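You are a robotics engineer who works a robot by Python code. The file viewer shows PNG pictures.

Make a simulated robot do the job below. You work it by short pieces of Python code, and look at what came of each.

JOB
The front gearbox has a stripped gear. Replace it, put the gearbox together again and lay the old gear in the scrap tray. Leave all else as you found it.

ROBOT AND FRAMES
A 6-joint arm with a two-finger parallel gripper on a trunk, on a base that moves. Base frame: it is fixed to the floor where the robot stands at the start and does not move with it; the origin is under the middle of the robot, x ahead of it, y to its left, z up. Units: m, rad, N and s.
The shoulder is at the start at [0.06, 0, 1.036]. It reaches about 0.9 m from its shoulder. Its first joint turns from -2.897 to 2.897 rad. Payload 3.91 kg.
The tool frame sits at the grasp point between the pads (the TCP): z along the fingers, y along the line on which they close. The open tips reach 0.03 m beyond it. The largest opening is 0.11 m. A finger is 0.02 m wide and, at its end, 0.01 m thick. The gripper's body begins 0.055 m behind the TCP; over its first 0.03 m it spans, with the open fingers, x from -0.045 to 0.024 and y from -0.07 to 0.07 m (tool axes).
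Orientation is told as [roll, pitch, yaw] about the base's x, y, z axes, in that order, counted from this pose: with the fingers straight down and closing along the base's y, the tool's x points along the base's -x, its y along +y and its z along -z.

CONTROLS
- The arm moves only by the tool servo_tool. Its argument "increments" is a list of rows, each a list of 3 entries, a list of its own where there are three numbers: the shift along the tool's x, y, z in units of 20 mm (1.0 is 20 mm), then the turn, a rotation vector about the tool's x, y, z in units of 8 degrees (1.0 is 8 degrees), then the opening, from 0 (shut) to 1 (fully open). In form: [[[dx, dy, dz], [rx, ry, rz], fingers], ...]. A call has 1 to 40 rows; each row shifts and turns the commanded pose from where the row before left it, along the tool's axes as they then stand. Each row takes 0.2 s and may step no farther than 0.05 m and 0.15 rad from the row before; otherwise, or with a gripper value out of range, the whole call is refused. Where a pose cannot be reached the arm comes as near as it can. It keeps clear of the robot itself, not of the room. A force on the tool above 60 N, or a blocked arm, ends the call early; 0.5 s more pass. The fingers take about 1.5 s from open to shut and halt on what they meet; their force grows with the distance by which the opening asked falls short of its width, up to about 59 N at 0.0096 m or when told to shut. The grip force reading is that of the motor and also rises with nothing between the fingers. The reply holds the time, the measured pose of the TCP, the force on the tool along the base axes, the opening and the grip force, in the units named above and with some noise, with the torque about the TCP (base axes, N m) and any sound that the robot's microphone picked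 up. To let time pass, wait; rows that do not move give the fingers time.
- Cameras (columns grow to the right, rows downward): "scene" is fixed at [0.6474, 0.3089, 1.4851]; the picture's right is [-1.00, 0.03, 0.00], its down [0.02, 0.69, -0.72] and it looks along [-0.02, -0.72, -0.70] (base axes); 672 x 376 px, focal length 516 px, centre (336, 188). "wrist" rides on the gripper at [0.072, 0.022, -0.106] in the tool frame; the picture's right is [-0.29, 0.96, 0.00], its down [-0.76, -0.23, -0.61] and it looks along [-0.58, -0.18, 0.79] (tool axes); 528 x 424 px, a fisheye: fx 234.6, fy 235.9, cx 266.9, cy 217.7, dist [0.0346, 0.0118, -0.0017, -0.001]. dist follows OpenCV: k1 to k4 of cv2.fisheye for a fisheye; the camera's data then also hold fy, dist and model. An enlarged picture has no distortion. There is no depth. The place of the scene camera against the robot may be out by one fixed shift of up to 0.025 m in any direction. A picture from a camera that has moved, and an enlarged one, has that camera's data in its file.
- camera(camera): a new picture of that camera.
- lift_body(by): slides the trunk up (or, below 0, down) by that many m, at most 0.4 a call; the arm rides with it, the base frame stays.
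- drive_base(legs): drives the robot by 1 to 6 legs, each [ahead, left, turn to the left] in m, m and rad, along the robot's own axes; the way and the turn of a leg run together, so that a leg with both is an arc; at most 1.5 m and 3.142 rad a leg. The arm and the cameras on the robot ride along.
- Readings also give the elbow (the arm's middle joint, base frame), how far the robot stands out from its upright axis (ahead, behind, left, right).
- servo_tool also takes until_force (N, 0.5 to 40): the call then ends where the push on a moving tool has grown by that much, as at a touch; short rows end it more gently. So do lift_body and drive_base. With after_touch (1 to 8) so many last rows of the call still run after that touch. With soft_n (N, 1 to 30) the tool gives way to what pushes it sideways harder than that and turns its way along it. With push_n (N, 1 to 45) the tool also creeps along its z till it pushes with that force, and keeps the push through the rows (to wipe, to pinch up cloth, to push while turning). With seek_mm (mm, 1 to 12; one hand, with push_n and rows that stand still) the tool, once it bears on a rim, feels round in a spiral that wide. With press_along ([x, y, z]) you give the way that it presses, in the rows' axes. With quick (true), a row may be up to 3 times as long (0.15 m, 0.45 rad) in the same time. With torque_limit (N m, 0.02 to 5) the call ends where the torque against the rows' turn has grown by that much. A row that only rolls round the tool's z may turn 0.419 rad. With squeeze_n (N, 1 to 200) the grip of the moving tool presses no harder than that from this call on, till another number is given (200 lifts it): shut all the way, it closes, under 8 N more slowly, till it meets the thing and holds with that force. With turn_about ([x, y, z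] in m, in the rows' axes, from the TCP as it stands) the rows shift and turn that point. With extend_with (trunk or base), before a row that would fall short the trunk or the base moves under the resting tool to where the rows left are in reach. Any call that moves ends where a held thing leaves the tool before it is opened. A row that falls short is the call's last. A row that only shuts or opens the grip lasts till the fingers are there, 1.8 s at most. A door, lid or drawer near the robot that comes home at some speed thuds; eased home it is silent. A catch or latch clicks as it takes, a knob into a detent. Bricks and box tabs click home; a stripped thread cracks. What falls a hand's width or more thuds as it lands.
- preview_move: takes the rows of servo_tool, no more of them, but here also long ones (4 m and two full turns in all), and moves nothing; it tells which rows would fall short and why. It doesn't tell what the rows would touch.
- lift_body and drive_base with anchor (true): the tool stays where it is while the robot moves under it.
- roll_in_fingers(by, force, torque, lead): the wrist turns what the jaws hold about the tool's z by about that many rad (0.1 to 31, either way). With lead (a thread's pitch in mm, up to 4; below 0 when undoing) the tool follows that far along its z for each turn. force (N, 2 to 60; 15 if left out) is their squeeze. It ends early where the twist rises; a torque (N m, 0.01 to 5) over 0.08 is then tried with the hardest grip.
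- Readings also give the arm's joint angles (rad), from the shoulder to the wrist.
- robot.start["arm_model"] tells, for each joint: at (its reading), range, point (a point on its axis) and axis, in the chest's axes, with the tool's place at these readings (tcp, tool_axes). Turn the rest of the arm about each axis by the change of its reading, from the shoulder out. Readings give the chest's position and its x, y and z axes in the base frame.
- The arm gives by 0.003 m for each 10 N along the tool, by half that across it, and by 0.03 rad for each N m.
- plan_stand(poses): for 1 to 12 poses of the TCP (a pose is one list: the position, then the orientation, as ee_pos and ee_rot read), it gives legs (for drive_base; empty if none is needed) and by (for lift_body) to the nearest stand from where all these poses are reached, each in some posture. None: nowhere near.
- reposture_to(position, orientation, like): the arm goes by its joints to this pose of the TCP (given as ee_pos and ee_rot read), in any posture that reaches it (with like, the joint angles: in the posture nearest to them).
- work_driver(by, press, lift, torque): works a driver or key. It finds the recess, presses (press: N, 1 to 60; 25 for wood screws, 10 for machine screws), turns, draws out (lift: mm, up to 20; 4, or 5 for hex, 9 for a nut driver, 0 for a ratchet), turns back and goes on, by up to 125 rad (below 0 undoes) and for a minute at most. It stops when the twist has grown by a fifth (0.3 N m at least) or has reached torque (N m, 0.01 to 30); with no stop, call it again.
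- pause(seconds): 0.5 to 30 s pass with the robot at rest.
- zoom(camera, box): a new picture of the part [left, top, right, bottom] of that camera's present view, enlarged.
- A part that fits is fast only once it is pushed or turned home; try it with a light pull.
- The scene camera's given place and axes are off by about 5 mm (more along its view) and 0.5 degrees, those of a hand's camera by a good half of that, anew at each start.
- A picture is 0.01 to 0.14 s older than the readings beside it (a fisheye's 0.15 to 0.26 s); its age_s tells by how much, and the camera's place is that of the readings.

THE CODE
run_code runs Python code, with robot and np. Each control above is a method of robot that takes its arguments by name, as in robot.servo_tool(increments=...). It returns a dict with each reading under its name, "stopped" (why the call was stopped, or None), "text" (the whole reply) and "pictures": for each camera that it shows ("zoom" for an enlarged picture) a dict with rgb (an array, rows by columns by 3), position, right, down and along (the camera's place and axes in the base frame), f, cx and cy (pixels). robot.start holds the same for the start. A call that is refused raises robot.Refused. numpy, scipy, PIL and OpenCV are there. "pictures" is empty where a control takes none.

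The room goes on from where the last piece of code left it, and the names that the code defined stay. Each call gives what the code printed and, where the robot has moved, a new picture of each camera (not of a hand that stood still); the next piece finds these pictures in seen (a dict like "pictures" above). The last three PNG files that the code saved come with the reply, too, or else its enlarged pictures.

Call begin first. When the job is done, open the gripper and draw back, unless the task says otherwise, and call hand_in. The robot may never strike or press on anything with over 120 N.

Request:
begin()

```text
The code runs in /workdir/runs/start0.
time: 0.0
ee_pos: [0.2592, -0.356, 1.0613]
ee_rot: [0.0, 0.0, 0.001]
wrist_force: [0.1, -0.6, -0.4]
moment: [-0.02, -0.02, 0.0]
opening: 0.11
finger_force: 0.0
joint angles: [1.058, 0.337, 0.0, 1.515, 0.0, 1.29, -1.058]
elbow: [0.1071, -0.0807, 1.3895]
trunk travel left (down, up): [-0.476, 0.114]
robot x, y, heading: [-0.0008, 0.0005, -0.002]
stands out: [0.312, 0.296, 0.296, 0.425]
chest position: [-0.0004, -0.0004, 1.0355]
chest axes: [[1.0, 0.0, -0.0001], [0.0, 1.0, 0.0003], [0.0001, -0.0003, 1.0]]
at 0 s; pictures: scene, wrist
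```

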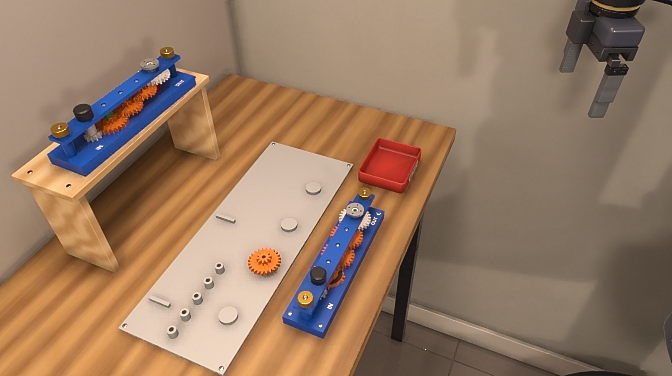

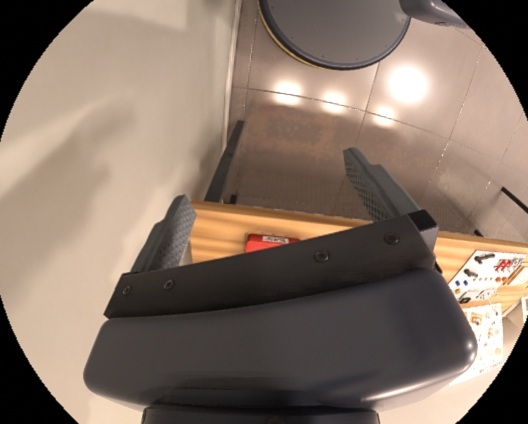

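```python
print(robot.start.keys())
for k,v in robot.start.items():
    if k!='pictures': print(k,v)
for k,v in robot.start['pictures'].items():
    print(k,{a:b for a,b in v.items() if a!='rgb'})
r=robot.zoom(camera='scene',box=[270,170,410,345])
r=robot.zoom(camera='scene',box=[110,130,370,376])
r=robot.zoom(camera='scene',box=[20,30,230,190])
```

```text
dict_keys(['stopped', 'text', 'time', 'ee_pos', 'ee_rot', 'wrist_force', 'moment', 'opening', 'finger_force', 'joint angles', 'elbow', 'trunk travel left (down, up)', 'robot x, y, heading', 'stands out', 'chest position', 'chest axes', 'pictures', 'arm_model'])
stopped None
text time: 0.0
ee_pos: [0.2592, -0.356, 1.0613]
ee_rot: [0.0, 0.0, 0.001]
wrist_force: [0.1, -0.6, -0.4]
moment: [-0.02, -0.02, 0.0]
opening: 0.11
finger_force: 0.0
joint angles: [1.058, 0.337, 0.0, 1.515, 0.0, 1.29, -1.058]
elbow: [0.1071, -0.0807, 1.3895]
trunk travel left (down, up): [-0.476, 0.114]
robot x, y, heading: [-0.0008, 0.0005, -0.002]
stands out: [0.312, 0.296, 0.296, 0.425]
chest position: [-0.0004, -0.0004, 1.0355]
chest axes: [[1.0, 0.0, -0.0001], [0.0, 1.0, 0.0003], [0.0001, -0.0003, 1.0]]
time 0.0
ee_pos [0.2592, -0.356, 1.0613]
ee_rot [0.0, 0.0, 0.001]
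wrist_force [0.1, -0.6, -0.4]
moment [-0.02, -0.02, 0.0]
opening 0.11
finger_force 0.0
joint angles [1.058, 0.337, 0.0, 1.515, 0.0, 1.29, -1.058]
elbow [0.1071, -0.0807, 1.3895]
trunk travel left (down, up) [-0.476, 0.114]
robot x, y, heading [-0.0008, 0.0005, -0.002]
stands out [0.312, 0.296, 0.296, 0.425]
chest position [-0.0004, -0.0004, 1.0355]
chest axes [[1.0, 0.0, -0.0001], [0.0, 1.0, 0.0003], [0.0001, -0.0003, 1.0]]
arm_model {'at': [1.05837, 0.3372, 0.0, 1.51495, -0.00017, 1.28945, -1.05819], 'range': [[-2.86234, 2.86234], [-1.46608, 2.05949], [0.0, 0.0], [0.03491, 2.6529], [-2.86234, 2.86234], [-2.00713, 2.00713], [-3.00197, 3.00197]], 'point': [[0.0599, 0.0002, -0.1655], [0.0599, 0.0003, 0.0002], [0.0776, -0.0312, 0.1032], [0.105, -0.0799, 0.3536], [0.1516, -0.1627, 0.295], [0.2592, -0.354, 0.2316], [0.2592, -0.354, 0.1616]], 'axis': [[0.0001, -0.0003, -1.0], [0.8715, 0.4903, 0.0], [0.0, 0.0, 0.0], [0.8715, 0.4903, 0.0], [0.4711, -0.8373, -0.2773], [0.8715, 0.4904, -0.0001], [0.0001, -0.0004, -1.0]], 'slides': [False, False, False, False, False, False, False], 'tcp': [0.2592, -0.3541, 0.0266], 'tool_axes': [[-1.0, 0.0, -0.0001], [0.0, 1.0, -0.0004], [0.0001, -0.0004, -1.0]]}
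scene {'position': array([0.6474, 0.3089, 1.4851]), 'right': array([-0.9994,  0.0338,  0.    ]), 'down': array([ 0.0235,  0.6948, -0.7188]), 'along': array([-0.0243, -0.7184, -0.6952]), 'f': 516.5, 'cx': 336.0, 'cy': 188.0, 'age_s': 0.103}
wrist {'position': array([ 0.1868, -0.3314,  1.1685]), 'right': array([ 0.2908,  0.9568, -0.001 ]), 'down': array([ 0.7608, -0.2307,  0.6066]), 'along': array([ 0.5802, -0.1772, -0.795 ]), 'f': 234.6, 'cx': 266.9, 'cy': 217.7, 'fy': 235.9, 'dist': array([ 0.0346,  0.0118, -0.0017, -0.001 ]), 'model': 'fisheye', 'age_s': 0.22}
at 0 s; pictures: 002_zoom.png, 003_zoom.png, 004_zoom.png
```

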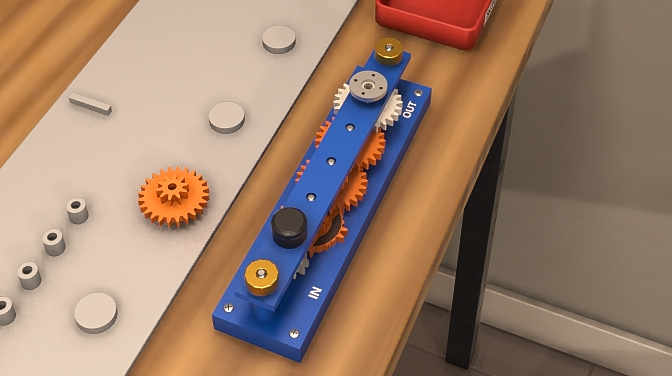

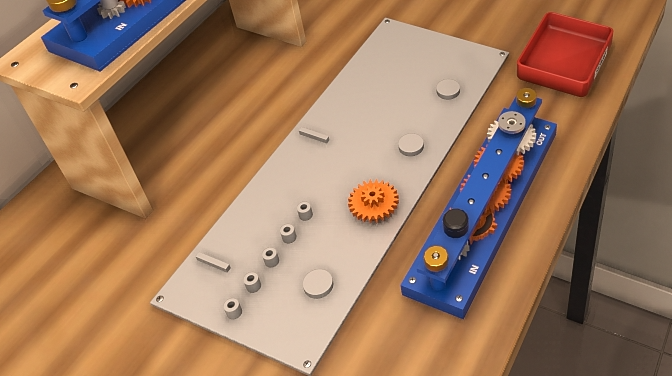

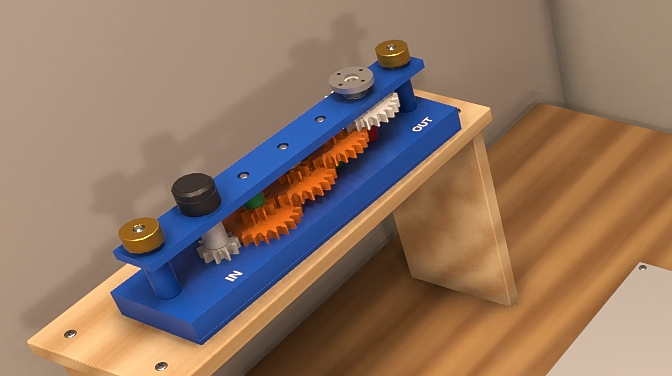

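```python
r=robot.zoom(camera='scene',box=[290,240,370,320])
r=robot.zoom(camera='scene',box=[310,180,400,270])
r=robot.zoom(camera='wrist',box=[420,220,528,390])
```

```text
at 0 s; pictures: 005_zoom.png, 006_zoom.png, 007_zoom.png
```

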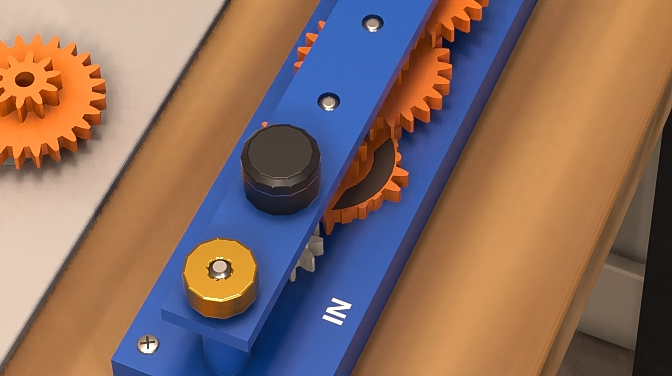

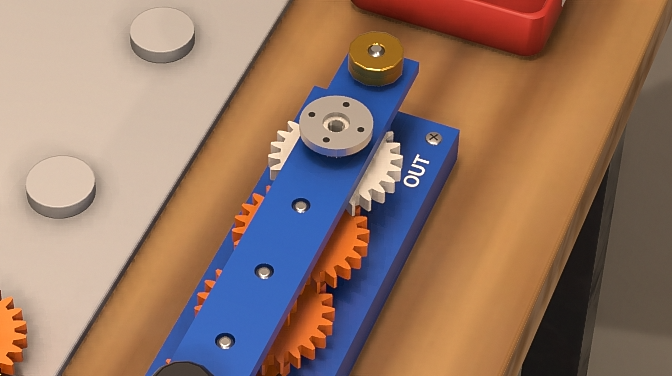

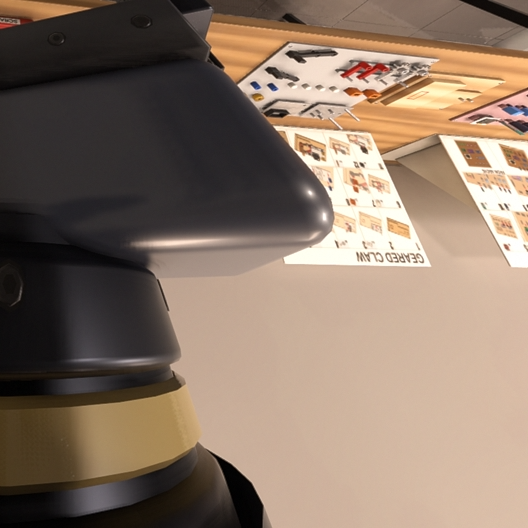

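```python
import cv2, time
from PIL import Image, ImageDraw
from scipy.spatial.transform import Rotation as Rot
R0=np.diag([-1.,1,-1])
def Rof(rpy): return Rot.from_euler('xyz',rpy).as_matrix()@R0
def rpyof(R): return Rot.from_matrix(R@R0.T).as_euler('xyz')
def ray(c,u,v):
    if c.get('model')=='fisheye':
        K=np.array([[c['f'],0,c['cx']],[0,c['fy'],c['cy']],[0,0,1.]])
        p=cv2.fisheye.undistortPoints(np.array([[[u,v]]],float),K,np.array(c['dist'],float))[0,0]
    else: p=[(u-c['cx'])/c['f'],(v-c['cy'])/c.get('fy',c['f'])]
    d=np.array(c['along'])+p[0]*np.array(c['right'])+p[1]*np.array(c['down'])
    return np.array(c['position'],float),d/np.linalg.norm(d)
def proj(c,P):
    q=np.array(P,float)-np.array(c['position']); x,y,z=q@np.array(c['right']),q@np.array(c['down']),q@np.array(c['along'])
    if c.get('model')=='fisheye':
        r=np.hypot(x,y); th=np.arctan2(r,z); k=c['dist']; td=th*(1+k[0]*th**2+k[1]*th**4+k[2]*th**6+k[3]*th**8)
        return np.array([c['cx']+c['f']*td*x/r,c['cy']+c['fy']*td*y/r])
    return np.array([c['cx']+c['f']*x/z,c['cy']+c.get('fy',c['f'])*y/z])
def onz(c,u,v,z):
    o,d=ray(c,u,v); return o+d*(z-o[2])/d[2]
def tri(rays):
    A=np.zeros((3,3));b=np.zeros(3)
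    for o,d in rays:
        M=np.eye(3)-np.outer(d,d);A+=M;b+=M@o
    P=np.linalg.solve(A,b)
    return P,[float(np.linalg.norm(np.cross(P-o,d))) for o,d in rays]
np.set_printoptions(precision=4,suppress=True)
S0=robot.start['pictures']['scene'];W0=robot.start['pictures']['wrist']
print(tri([ray(S0,414,172),ray(W0,275,240)]))
print(tri([ray(S0,456,129),ray(W0,190,203)]))
z=robot.zoom(camera='wrist',box=[170,170,330,290])
print({a:b for a,b in z['pictures']['zoom'].items() if a!='rgb'})
z=robot.zoom(camera='scene',box=[340,110,470,210])
print({a:b for a,b in z['pictures']['zoom'].items() if a!='rgb'})
z=robot.zoom(camera='scene',box=[140,240,260,350])
```

```text
(array([ 0.4795, -0.4027,  0.8381]), [0.00394226256034203, 0.0039422625603418])
(array([ 0.3678, -0.5354,  0.8255]), [0.0038365217158866953, 0.0038365217158865487])
{'position': array([ 0.1868, -0.3314,  1.1685]), 'right': array([ 0.2908,  0.9568, -0.001 ]), 'down': array([ 0.7608, -0.2307,  0.6066]), 'along': array([ 0.5802, -0.1772, -0.795 ]), 'f': 721.1, 'cx': 323.5, 'cy': 221.8, 'age_s': 0.22}
{'position': array([0.6474, 0.3089, 1.4851]), 'right': array([-0.9994,  0.0338,  0.    ]), 'down': array([ 0.0235,  0.6948, -0.7188]), 'along': array([-0.0243, -0.7184, -0.6952]), 'f': 1942.1, 'cx': 76.6, 'cy': 293.3, 'age_s': 0.103}
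at 0 s; pictures: 008_zoom.png, 009_zoom.png, 010_zoom.png
```

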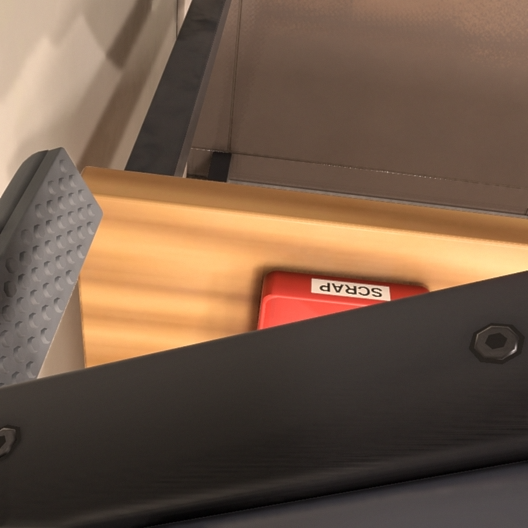

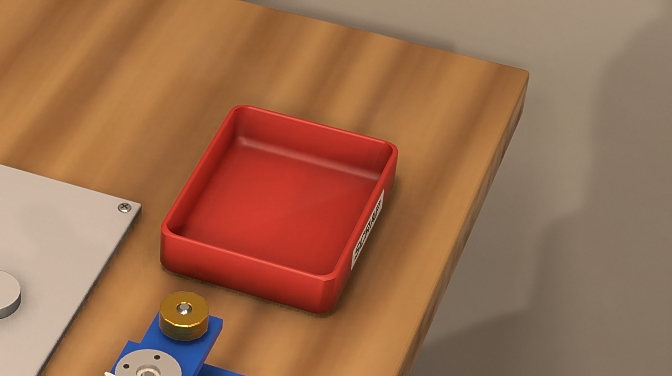

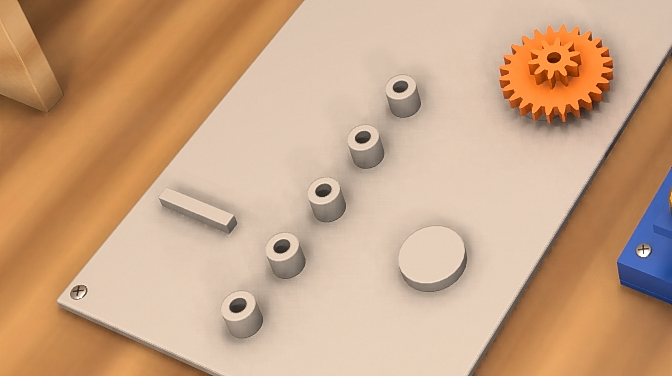

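```python
zt=0.825
a=onz(S0,456,129,zt);b=onz(S0,352,376,zt);print(a,b,np.degrees(np.arctan2(*(b-a)[:2])))
for n,(u,v,h) in dict(mat1=(273,142,0),mat2=(354,164,0),mat3=(223,375,0),mat4=(120,327,0),nutIN=(305,297,.06),nutOUT=(364,193,.06),knob=(318,273,.07),fl=(355,210,.06),spare=(264,260,.02),d1=(228,315,.01),d2=(289,224,.01),d3=(313,188,.01),p1=(172,330,.012),p5=(219,267,.012),bar1=(160,301,.005),bar2=(226,218,.005),tray=(390,165,.01),shelf=(13,176,.15),shelf2=(209,76,.15),leg=(113,270,0),leg2=(218,159,0)).items():
    print(n,onz(S0,u,v,zt+h))
print(robot.plan_stand(poses=[[0.63,-0.2,0.9,0,0,-0.43],[0.85,-0.1,0.86,0,0,-0.43],[0.52,-0.42,0.9,0,0,-0.43]]))
```

```text
[ 0.3683 -0.5416  0.825 ] [ 0.6152 -0.0115  0.825 ] 24.969483048804577
mat1 [ 0.7473 -0.5114  0.825 ]
mat2 [ 0.5873 -0.4387  0.825 ]
mat3 [ 0.7876 -0.0187  0.825 ]
mat4 [ 0.9445 -0.0963  0.825 ]
nutIN [ 0.6762 -0.0977  0.885 ]
nutOUT [ 0.5805 -0.2978  0.885 ]
knob [ 0.6578 -0.1301  0.895 ]
fl [ 0.5977 -0.2596  0.885 ]
spare [ 0.7426 -0.1951  0.845 ]
d1 [ 0.7894 -0.1046  0.835 ]
d2 [ 0.707  -0.2782  0.835 ]
d3 [ 0.6663 -0.3643  0.835 ]
p1 [ 0.8648 -0.0817  0.837 ]
p5 [ 0.813 -0.19   0.837]
bar1 [ 0.8944 -0.1352  0.83  ]
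bar2 [ 0.8162 -0.3002  0.83  ]
tray [ 0.5201 -0.4222  0.835 ]
shelf [ 1.0986 -0.2592  0.975 ]
shelf2 [ 0.852  -0.5209  0.975 ]
leg [ 0.9826 -0.199   0.825 ]
leg2 [ 0.8517 -0.4624  0.825 ]
{'stopped': None, 'text': 'legs: [[0.225, -0.075, 0.0]]\nby: 0.0', 'legs': [[0.225, -0.075, 0.0]], 'by': 0.0, 'pictures': {}}
at 0 s; pictures: scene, wrist
```

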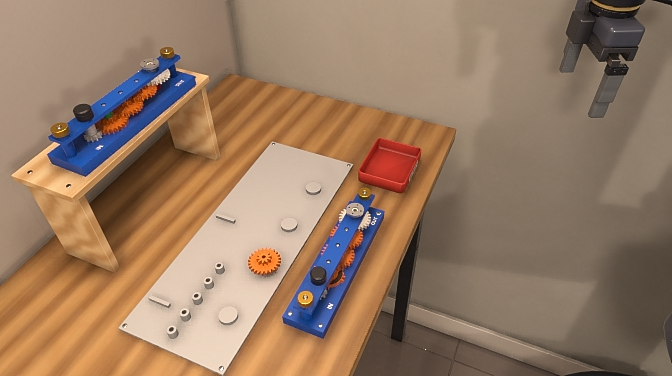

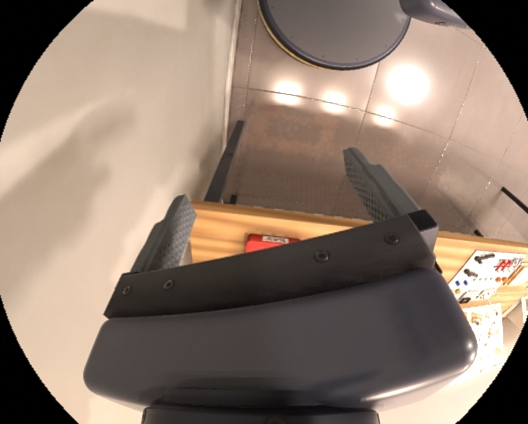

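```python
YAW=np.radians(-25.0)
U=np.array([np.cos(YAW),np.sin(YAW),0]);V=np.array([-np.sin(YAW),np.cos(YAW),0]);Z=np.array([0,0,1.])
def T(u,v,z): return U*u+V*v+Z*z
def toT(P): P=np.array(P);return np.array([P@U,P@V,P[2]])
last=robot.start
grip=1.0
def show(r):
    print('t',r['time'],'T',toT(r['ee_pos']),'rot',np.array(r['ee_rot']),'F',r['wrist_force'],'M',r['moment'],'open',r['opening'],'gf',r['finger_force'],'stop',r['stopped'])
    known=('time','ee_pos','ee_rot','wrist_force','moment','opening','finger_force','joint angles','elbow','trunk travel','robot x','stands out','chest')
    for l in r['text'].split('\n'):
        if not l.startswith(known): print('   >',l)
def cur(): return np.array(last['ee_pos'],float),Rof(last['ee_rot'])
def rows_to(p0,Ra,p1,Rb,g,step=0.03,astep=0.12,n=None):
    rv=Rot.from_matrix(Ra.T@Rb).as_rotvec()
    if n is None: n=int(max(1,np.ceil(np.linalg.norm(p1-p0)/step),np.ceil(np.linalg.norm(rv)/astep)))
    rows=[];R=Ra.copy();dR=Rot.from_rotvec(rv/n).as_matrix()
    for i in range(n):
        d=R.T@((p1-p0)/n)
        rows.append([[float(x) for x in d/0.02],[float(x) for x in rv/n/np.radians(8)],float(g)])
        R=R@dR
    return rows
def servo(rows,verbose=True,**k):
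    global last
    last=robot.servo_tool(increments=rows,**k)
    if verbose: show(last)
    return last
def goto(p,R=None,g=None,step=0.03,astep=0.12,verbose=True,**k):
    global grip
    if g is not None: grip=g
    p0,Ra=cur()
    if R is None: R=Ra
    rows=rows_to(p0,Ra,np.array(p,float),R,grip,step,astep)
    while rows:
        r=servo(rows[:40],verbose=verbose,**k); rows=rows[40:]
        if r['stopped']: break
    return last
goto([0.40,-0.05,1.12],Rof([0,0,0]))
print(last['text'])
```

```text
t 3.0 T [0.3845 0.126  1.1198] rot [-0.002  0.     0.001] F [-0.4, -0.4, 0.0] M [0.02, -0.01, 0.01] open 0.11 gf 0.0 stop None
   > joints allow a turn about the tool's z of: [3.142, -2.793]
time: 3.0
ee_pos: [0.4017, -0.0483, 1.1198]
ee_rot: [-0.002, 0.0, 0.001]
wrist_force: [-0.4, -0.4, 0.0]
moment: [0.02, -0.01, 0.01]
opening: 0.11
finger_force: 0.0
joint angles: [0.141, 0.127, 0.0, 1.578, -0.002, 1.436, -0.141]
elbow: [0.0759, -0.0045, 1.3998]
joints allow a turn about the tool's z of: [3.142, -2.793]
trunk travel left (down, up): [-0.476, 0.114]
robot x, y, heading: [-0.0008, 0.0005, -0.002]
stands out: [0.447, 0.296, 0.296, 0.296]
chest position: [-0.0001, -0.0004, 1.0335]
chest axes: [[1.0, 0.0, -0.0003], [0.0, 1.0, -0.0003], [0.0003, 0.0003, 1.0]]
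at 3 s; pictures: scene, wrist
```

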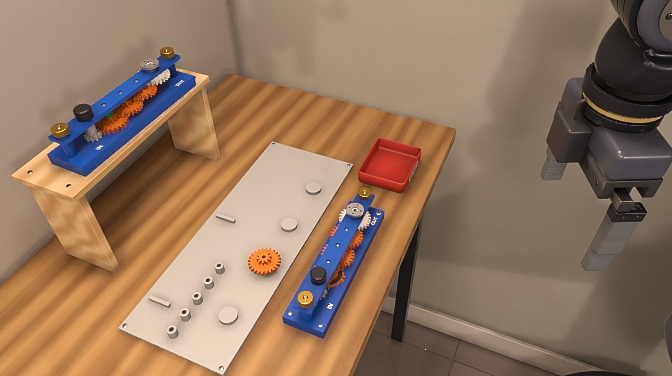

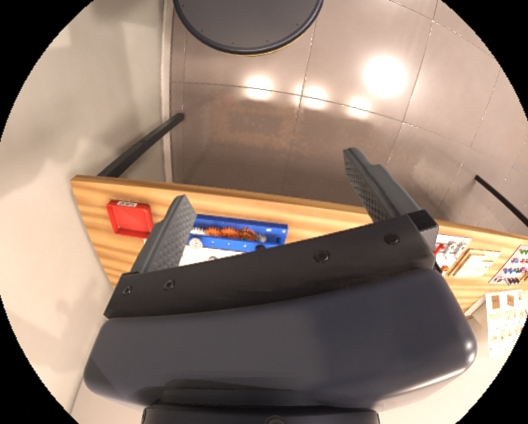

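```python
last=robot.drive_base(legs=[[0,0,float(YAW)],[0.19,0.08,0]])
print(last['text']);show(last)
```

```text
time: 6.2
ee_pos: [0.5524, -0.2212, 1.1209]
ee_rot: [0.001, 0.0, -0.431]
wrist_force: [-0.7, -0.3, 0.2]
moment: [-0.02, -0.03, -0.04]
opening: 0.11
finger_force: 0.1
joint angles: [0.141, 0.127, 0.0, 1.578, 0.0, 1.436, -0.141]
elbow: [0.2792, -0.0423, 1.4022]
trunk travel left (down, up): [-0.476, 0.114]
robot x, y, heading: [0.2067, -0.0074, -0.427]
stands out: [0.448, 0.296, 0.296, 0.296]
chest position: [0.209, -0.0073, 1.0355]
chest axes: [[0.9082, -0.4185, -0.0004], [0.4185, 0.9082, -0.0004], [0.0005, 0.0002, 1.0]]
t 6.2 T [0.5941 0.033  1.1209] rot [ 0.001  0.    -0.431] F [-0.7, -0.3, 0.2] M [-0.02, -0.03, -0.04] open 0.11 gf 0.1 stop None
at 6 s; pictures: scene, wrist
```

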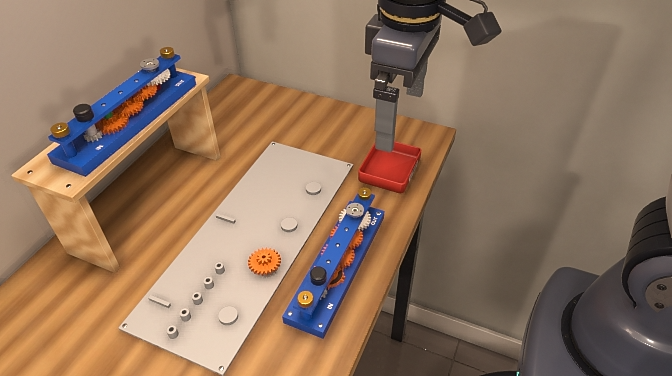

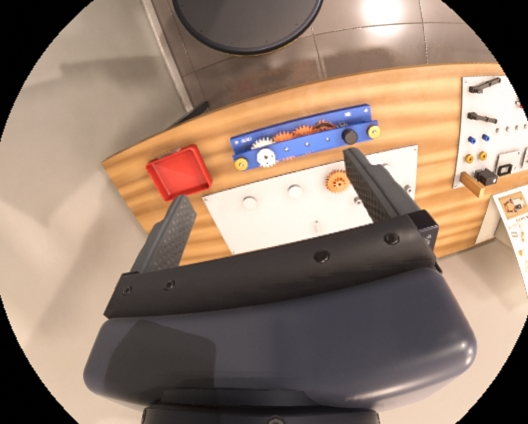

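```python
RD=Rof([0,0,YAW])
def wcam():
    return robot.camera(camera='wrist')['pictures']['wrist']
def wpose(r=None):
    # model of the wrist camera from the last picture that was taken
    return wcam()
def zoomP(P,half=40,cam='wrist',c=None):
    if c is None: c=robot.camera(camera=cam)['pictures'][cam]
    u,v=proj(c,P); H,W=c['rgb'].shape[:2]
    hw=half; hh=half if cam=='wrist' else half*376/672
    box=[int(max(0,u-hw)),int(max(0,v-hh)),int(min(W,u+hw)),int(min(H,v+hh))]
    return robot.zoom(camera=cam,box=box)['pictures']['zoom']
def save(name,img,rot=False,scale=1):
    im=Image.fromarray(np.ascontiguousarray(img).astype(np.uint8))
    if rot: im=im.rotate(180)
    if scale!=1: im=im.resize((int(im.width*scale),int(im.height*scale)),Image.LANCZOS)
    im.save(name)
goto(T(0.60,0.09,0.96),RD)
c=wcam()
z1=zoomP(T(0.654,0.16,0.86),50,c=c)
z2=zoomP(T(0.654,0.085,0.86),50,c=c)
z3=zoomP(T(0.654,0.01,0.86),50,c=c)
for i,z in enumerate([z1,z2,z3]): save(f'a{i}.png',z['rgb'],rot=True,scale=1.5)
```

```text
t 8.4 T [0.6  0.09 0.96] rot [ 0.001  0.    -0.431] F [0.7, -0.7, -0.3] M [-0.03, -0.01, -0.01] open 0.11 gf 0.1 stop None
   > joints allow a turn about the tool's z of: [2.967, -2.967]
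at 8 s; pictures: scene, wrist, a0.png, a1.png, a2.png
```

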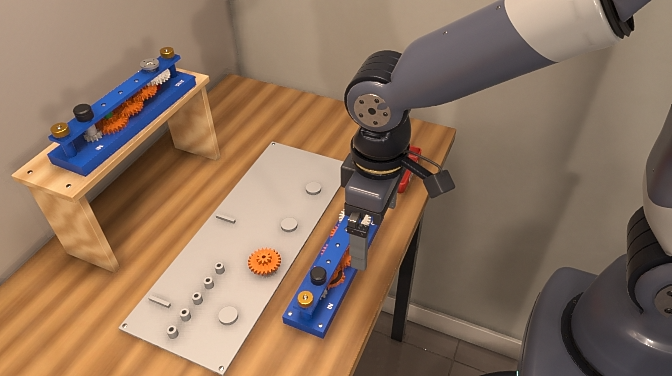

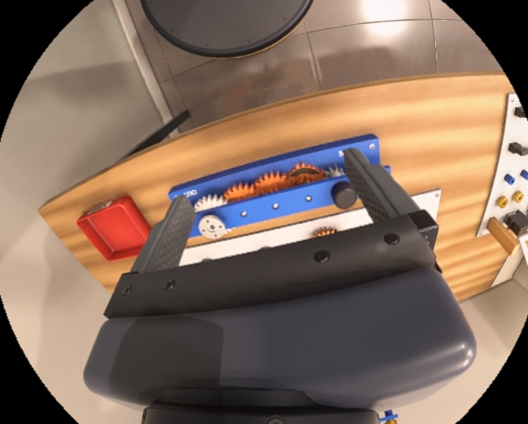

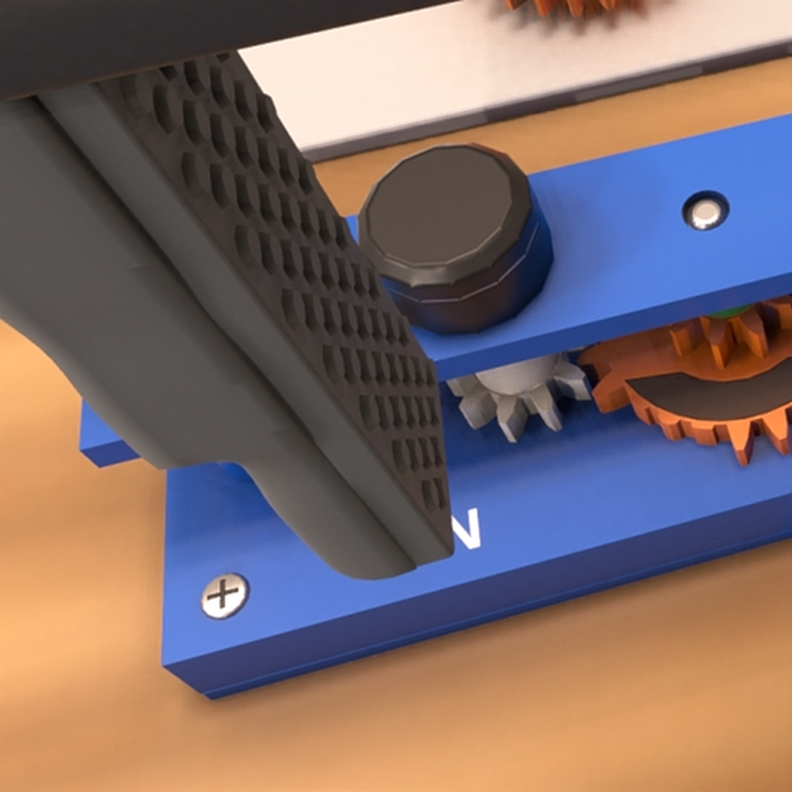

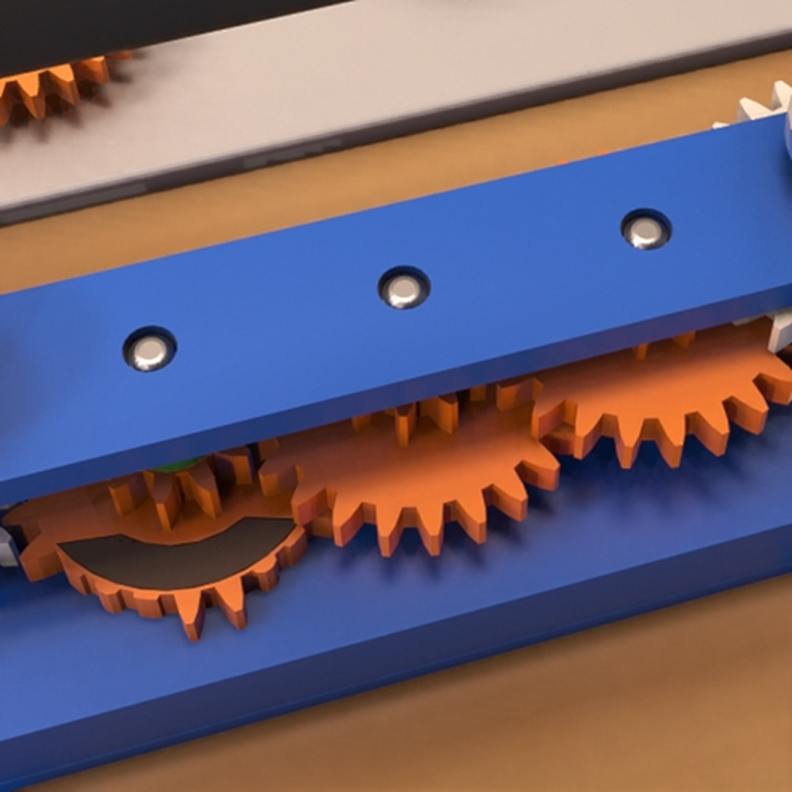

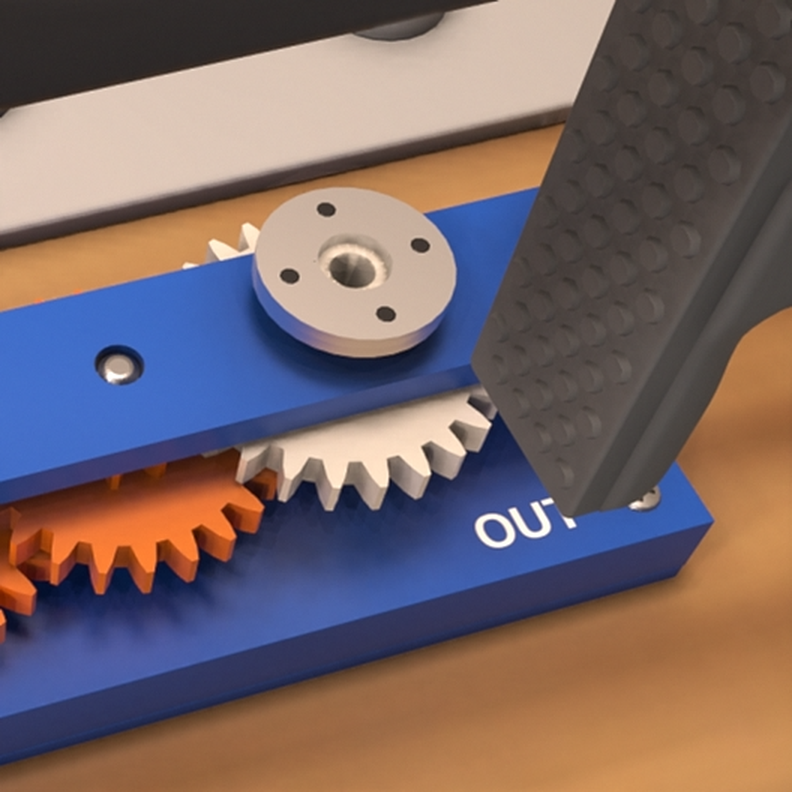

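```python
def RT(pitch=0,yaw=0,roll=0):
    # degrees; yaw about the tool's own axis (positive = counter-clockwise from above), pitch forward
    return Rot.from_euler('z',YAW).as_matrix()@Rot.from_euler('x',roll,degrees=True).as_matrix()@Rot.from_euler('y',-pitch,degrees=True).as_matrix()@Rot.from_euler('z',yaw,degrees=True).as_matrix()@R0
def prev(p,R):
    p0,Ra=cur()
    print(robot.preview_move(increments=rows_to(p0,Ra,np.array(p),R,grip,0.05,0.15))['text'])
prev(T(0.60,0.09,0.92),RT(45))
prev(T(0.60,0.09,0.92),RT(55))
print(last['text'])
```

```text
would fall short: row 5, 6 (row 5: the arm can't take that pose from this posture; short by 0.005 m and 0.087 rad; another posture of the arm reaches the last pose; with extend_with the robot looks for a place from which the rows are in reach)
would fall short: row 5, 6, 7 (row 5: the arm can't take that pose from this posture; short by 0.005 m and 0.105 rad; another posture of the arm reaches the last pose; with extend_with the robot looks for a place from which the rows are in reach)
time: 8.4
ee_pos: [0.5818, -0.172, 0.96]
ee_rot: [0.001, 0.0, -0.431]
wrist_force: [0.7, -0.7, -0.3]
moment: [-0.03, -0.01, -0.01]
opening: 0.11
finger_force: 0.1
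joint angles: [-0.019, 0.347, 0.0, 1.859, 0.0, 0.937, 0.017]
elbow: [0.3512, -0.0704, 1.3883]
joints allow a turn about the tool's z of: [2.967, -2.967]
trunk travel left (down, up): [-0.476, 0.114]
robot x, y, heading: [0.2067, -0.0074, -0.427]
stands out: [0.454, 0.296, 0.296, 0.296]
chest position: [0.2091, -0.0073, 1.0355]
chest axes: [[0.9082, -0.4185, -0.0004], [0.4185, 0.9082, -0.0004], [0.0006, 0.0002, 1.0]]
at 8 s; pictures: scene, wrist
```

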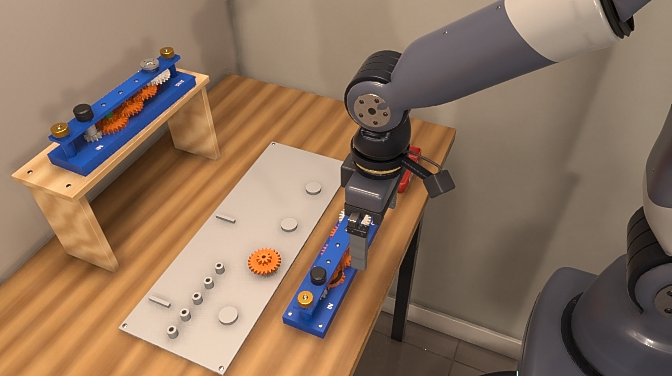

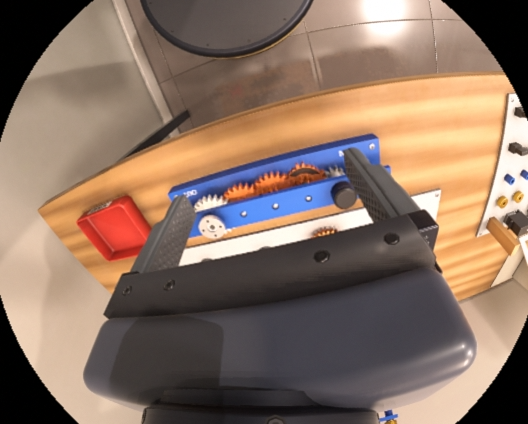

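```python
last=robot.lift_body(by=-0.12,anchor=True);print(last['text'])
prev(T(0.60,0.09,0.92),RT(45))
prev(T(0.60,0.09,0.91),RT(40))
prev(T(0.61,0.09,0.93),RT(55))
```

```text
time: 10.8
ee_pos: [0.5814, -0.1717, 0.9605]
ee_rot: [0.001, 0.0, -0.431]
wrist_force: [0.6, -0.4, 0.9]
moment: [0.0, -0.01, -0.02]
opening: 0.11
finger_force: 0.1
joint angles: [-0.019, 0.166, 0.0, 1.662, 0.0, 1.314, 0.019]
elbow: [0.2914, -0.0455, 1.2774]
trunk travel left (down, up): [-0.356, 0.234]
robot x, y, heading: [0.2067, -0.0074, -0.427]
stands out: [0.453, 0.296, 0.296, 0.296]
chest position: [0.2085, -0.0065, 0.9146]
chest axes: [[0.9082, -0.4185, -0.0003], [0.4185, 0.9082, -0.0004], [0.0005, 0.0003, 1.0]]
every row is in reach
every row is in reach
would fall short: row 7 (row 7: the arm can't take that pose from this posture; short by 0.002 m and 0.052 rad; another posture of the arm reaches the last pose; with extend_with the robot looks for a place from which the rows are in reach)
at 11 s; pictures: scene, wrist
```

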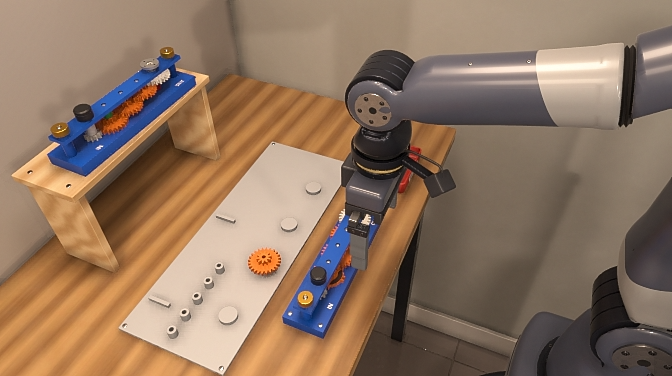

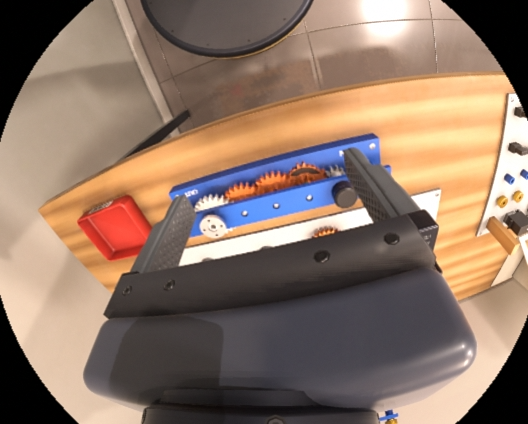

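```python
def rect(c,O,A,B,ra,rb,ppm=12000,grid=0.005,name=None,lab=True,marks=()):
    # plane O + a*A + b*B ; picture: a from ra[0] (left) to ra[1] (right), b from rb[0] (top) to rb[1] (bottom)
    W=int(abs(ra[1]-ra[0])*ppm);H=int(abs(rb[1]-rb[0])*ppm)
    a=np.linspace(ra[0],ra[1],W);b=np.linspace(rb[0],rb[1],H)
    P=O+a[None,:,None]*A+b[:,None,None]*B-np.array(c['position'])
    x,y,zz=P@np.array(c['right']),P@np.array(c['down']),P@np.array(c['along'])
    if c.get('model')=='fisheye':
        r=np.hypot(x,y); th=np.arctan2(r,zz); k=c['dist']; td=th*(1+k[0]*th**2+k[1]*th**4+k[2]*th**6+k[3]*th**8)
        mx=c['cx']+c['f']*td*x/r; my=c['cy']+c['fy']*td*y/r
    else: mx=c['cx']+c['f']*x/zz; my=c['cy']+c.get('fy',c['f'])*y/zz
    img=cv2.remap(np.ascontiguousarray(c['rgb']).astype(np.uint8),mx.astype(np.float32),my.astype(np.float32),cv2.INTER_CUBIC)
    if name:
        im=Image.fromarray(img).convert('RGBA');ov=Image.new('RGBA',im.size,(0,0,0,0));d=ImageDraw.Draw(ov)
        if grid:
            for g in np.arange(np.ceil(min(ra)/grid),np.floor(max(ra)/grid)+1)*grid:
                X=(g-ra[0])/(ra[1]-ra[0])*(W-1); d.line([(X,0),(X,H)],fill=(0,255,0,70)); d.text((X+2,2),f'{g*1000:.0f}',fill=(255,255,0,255),stroke_width=1,stroke_fill=(0,0,0,255))
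            for g in np.arange(np.ceil(min(rb)/grid),np.floor(max(rb)/grid)+1)*grid:
                Y=(g-rb[0])/(rb[1]-rb[0])*(H-1); d.line([(0,Y),(W,Y)],fill=(0,255,0,70)); d.text((2,Y+2),f'{g*1000:.0f}',fill=(255,255,0,255),stroke_width=1,stroke_fill=(0,0,0,255))
        for (ma,mb,mr) in marks:
            X=(ma-ra[0])/(ra[1]-ra[0])*(W-1);Y=(mb-rb[0])/(rb[1]-rb[0])*(H-1);rr=mr*ppm
            d.ellipse([X-rr,Y-rr,X+rr,Y+rr],outline=(255,0,255,255)); d.line([(X-4,Y),(X+4,Y)],fill=(255,0,255,255));d.line([(X,Y-4),(X,Y+4)],fill=(255,0,255,255))
        Image.alpha_composite(im,ov).convert('RGB').save(name)
    return img
def side(c,u,v0,v1,z0,z1,name,**k): return rect(c,U*u,V,Z,(v1,v0),(z1,z0),name=name,**k)
def top(c,z,u0,u1,v0,v1,name,**k): return rect(c,Z*z,V,U,(v1,v0),(u1,u0),name=name,**k)
goto(T(0.59,0.12,0.915),RT(45))
c=wcam()
sv=[zoomP(T(0.654,0.15,0.87),55,c=c),zoomP(T(0.654,0.085,0.87),55,c=c),zoomP(T(0.654,0.01,0.87),55,c=c)]
for i,z in enumerate(sv): save(f'a{i}.png',z['rgb'],rot=True,scale=1.5)
```

```text
t 12.9 T [0.5917 0.1199 0.9141] rot [-0.004 -0.787 -0.438] F [-0.3, 0.1, 0.2] M [0.0, -0.01, -0.01] open 0.11 gf 0.1 stop None
   > joints allow a turn about the tool's z of: [2.269, -3.84]
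at 13 s; pictures: scene, wrist, a0.png, a1.png, a2.png
```

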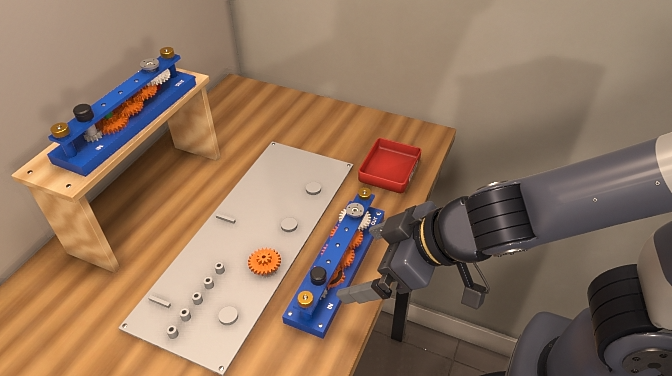

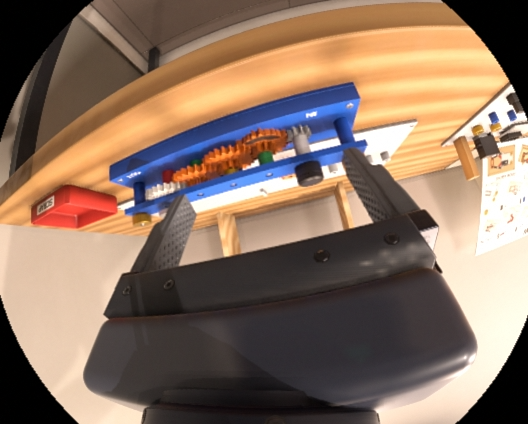

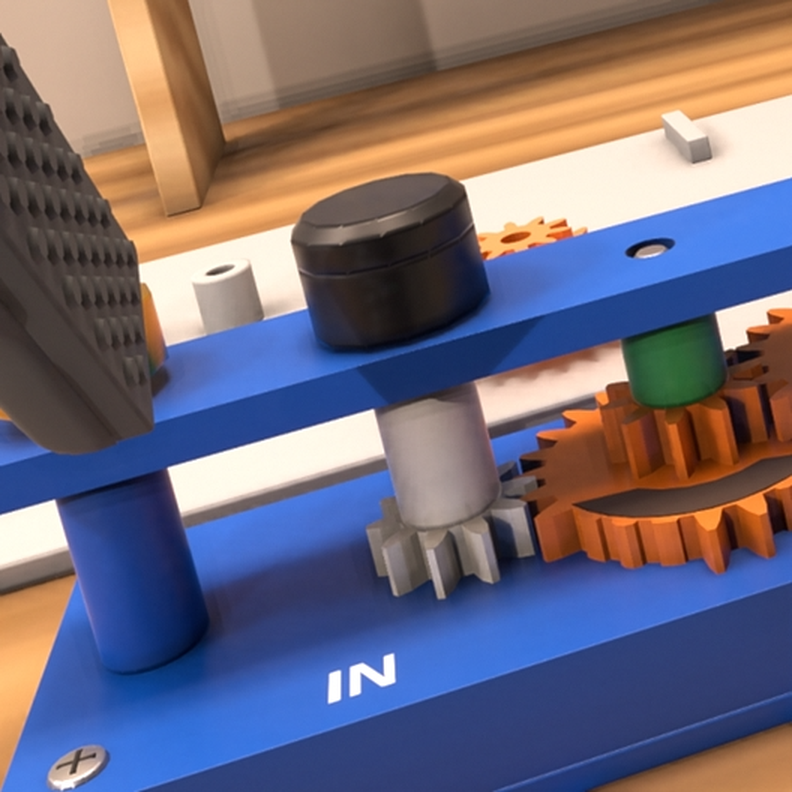

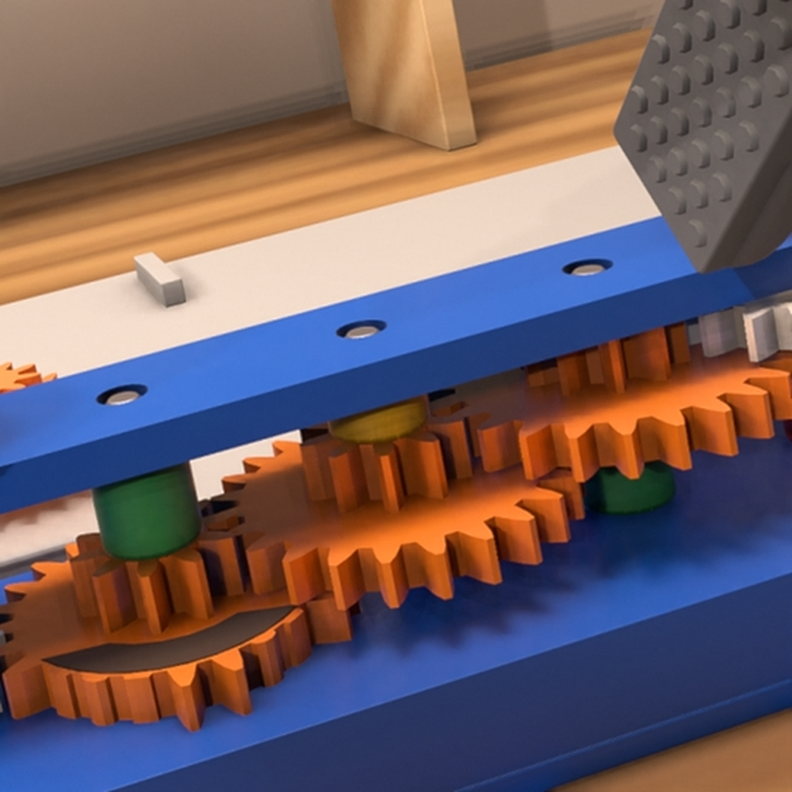

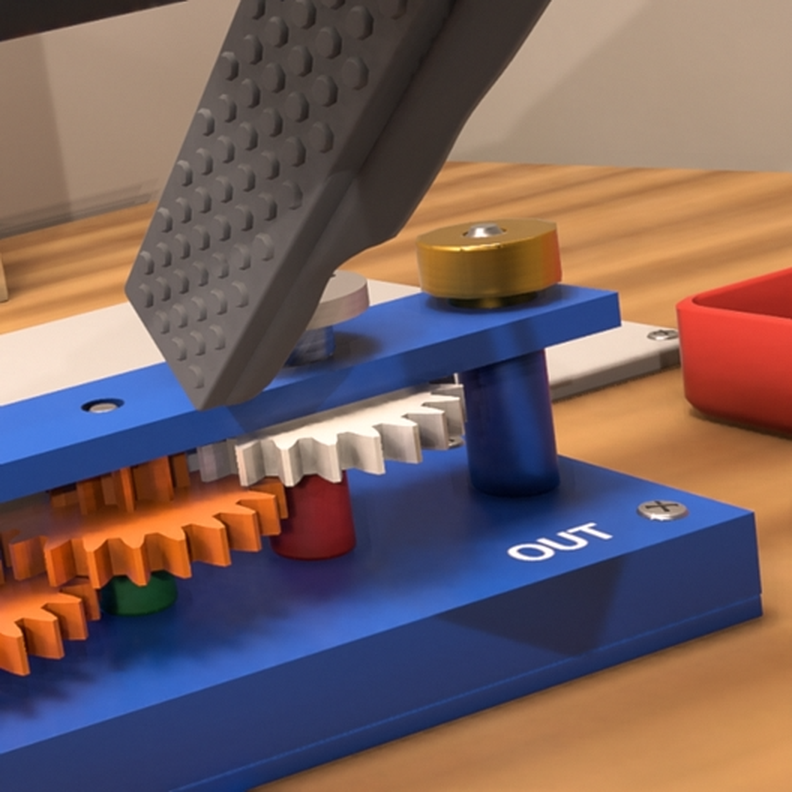

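```python
views=[]
def rec(pts,half=45):
    c=wcam(); out=[]
    for P in pts:
        u,v=proj(c,P)
        if 20<u<508 and 10<v<300:
            z=zoomP(P,half,c=c); z=dict(z); z['ee']=(np.array(last['ee_pos']),np.array(last['ee_rot'])); out.append(z)
    views.append(dict(full=c,zooms=out))
    return out
PTS=[T(0.654,0.18,0.87),T(0.654,0.085,0.88),T(0.654,0.0,0.88)]
rec(PTS)
goto(T(0.60,0.10,0.96),RT(20),verbose=False)
goto(T(0.67,0.09,0.96),RT(0))
o=rec(PTS)
for i in range(4):
    r=robot.pause(seconds=0.5); c=wcam(); print(r['ee_pos'],r['ee_rot'],c['position'],c['right'],c['along'])
top(o[0],0.88,0.615,0.695,0.13,0.23,'a0.png',ppm=9000)
top(o[1],0.88,0.615,0.695,0.035,0.135,'a1.png',ppm=9000)
top(o[2],0.88,0.615,0.695,-0.05,0.05,'a2.png',ppm=9000)
```

```text
t 16.6 T [0.6698 0.0889 0.9611] rot [-0.002  0.003 -0.437] F [0.0, 1.3, -0.1] M [-0.01, -0.01, -0.02] open 0.11 gf 0.1 stop None
   > joints allow a turn about the tool's z of: [2.967, -2.967]
[0.6443, -0.2019, 0.9608] [-0.002, 0.003, -0.437] [ 0.5895 -0.1514  1.0672] [ 0.6662  0.7457 -0.0039] [ 0.4502 -0.4062 -0.7952]
[0.6442, -0.2019, 0.9608] [-0.002, 0.003, -0.437] [ 0.5894 -0.1514  1.0672] [ 0.6662  0.7457 -0.0039] [ 0.4501 -0.4063 -0.7952]
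[0.6442, -0.2019, 0.9608] [-0.002, 0.003, -0.437] [ 0.5894 -0.1514  1.0672] [ 0.6662  0.7457 -0.0038] [ 0.4502 -0.4062 -0.7952]
[0.6442, -0.2019, 0.9608] [-0.002, 0.003, -0.437] [ 0.5894 -0.1514  1.0672] [ 0.6662  0.7457 -0.0039] [ 0.4501 -0.4063 -0.7952]
at 19 s; pictures: scene, wrist, a0.png, a1.png, a2.png
```

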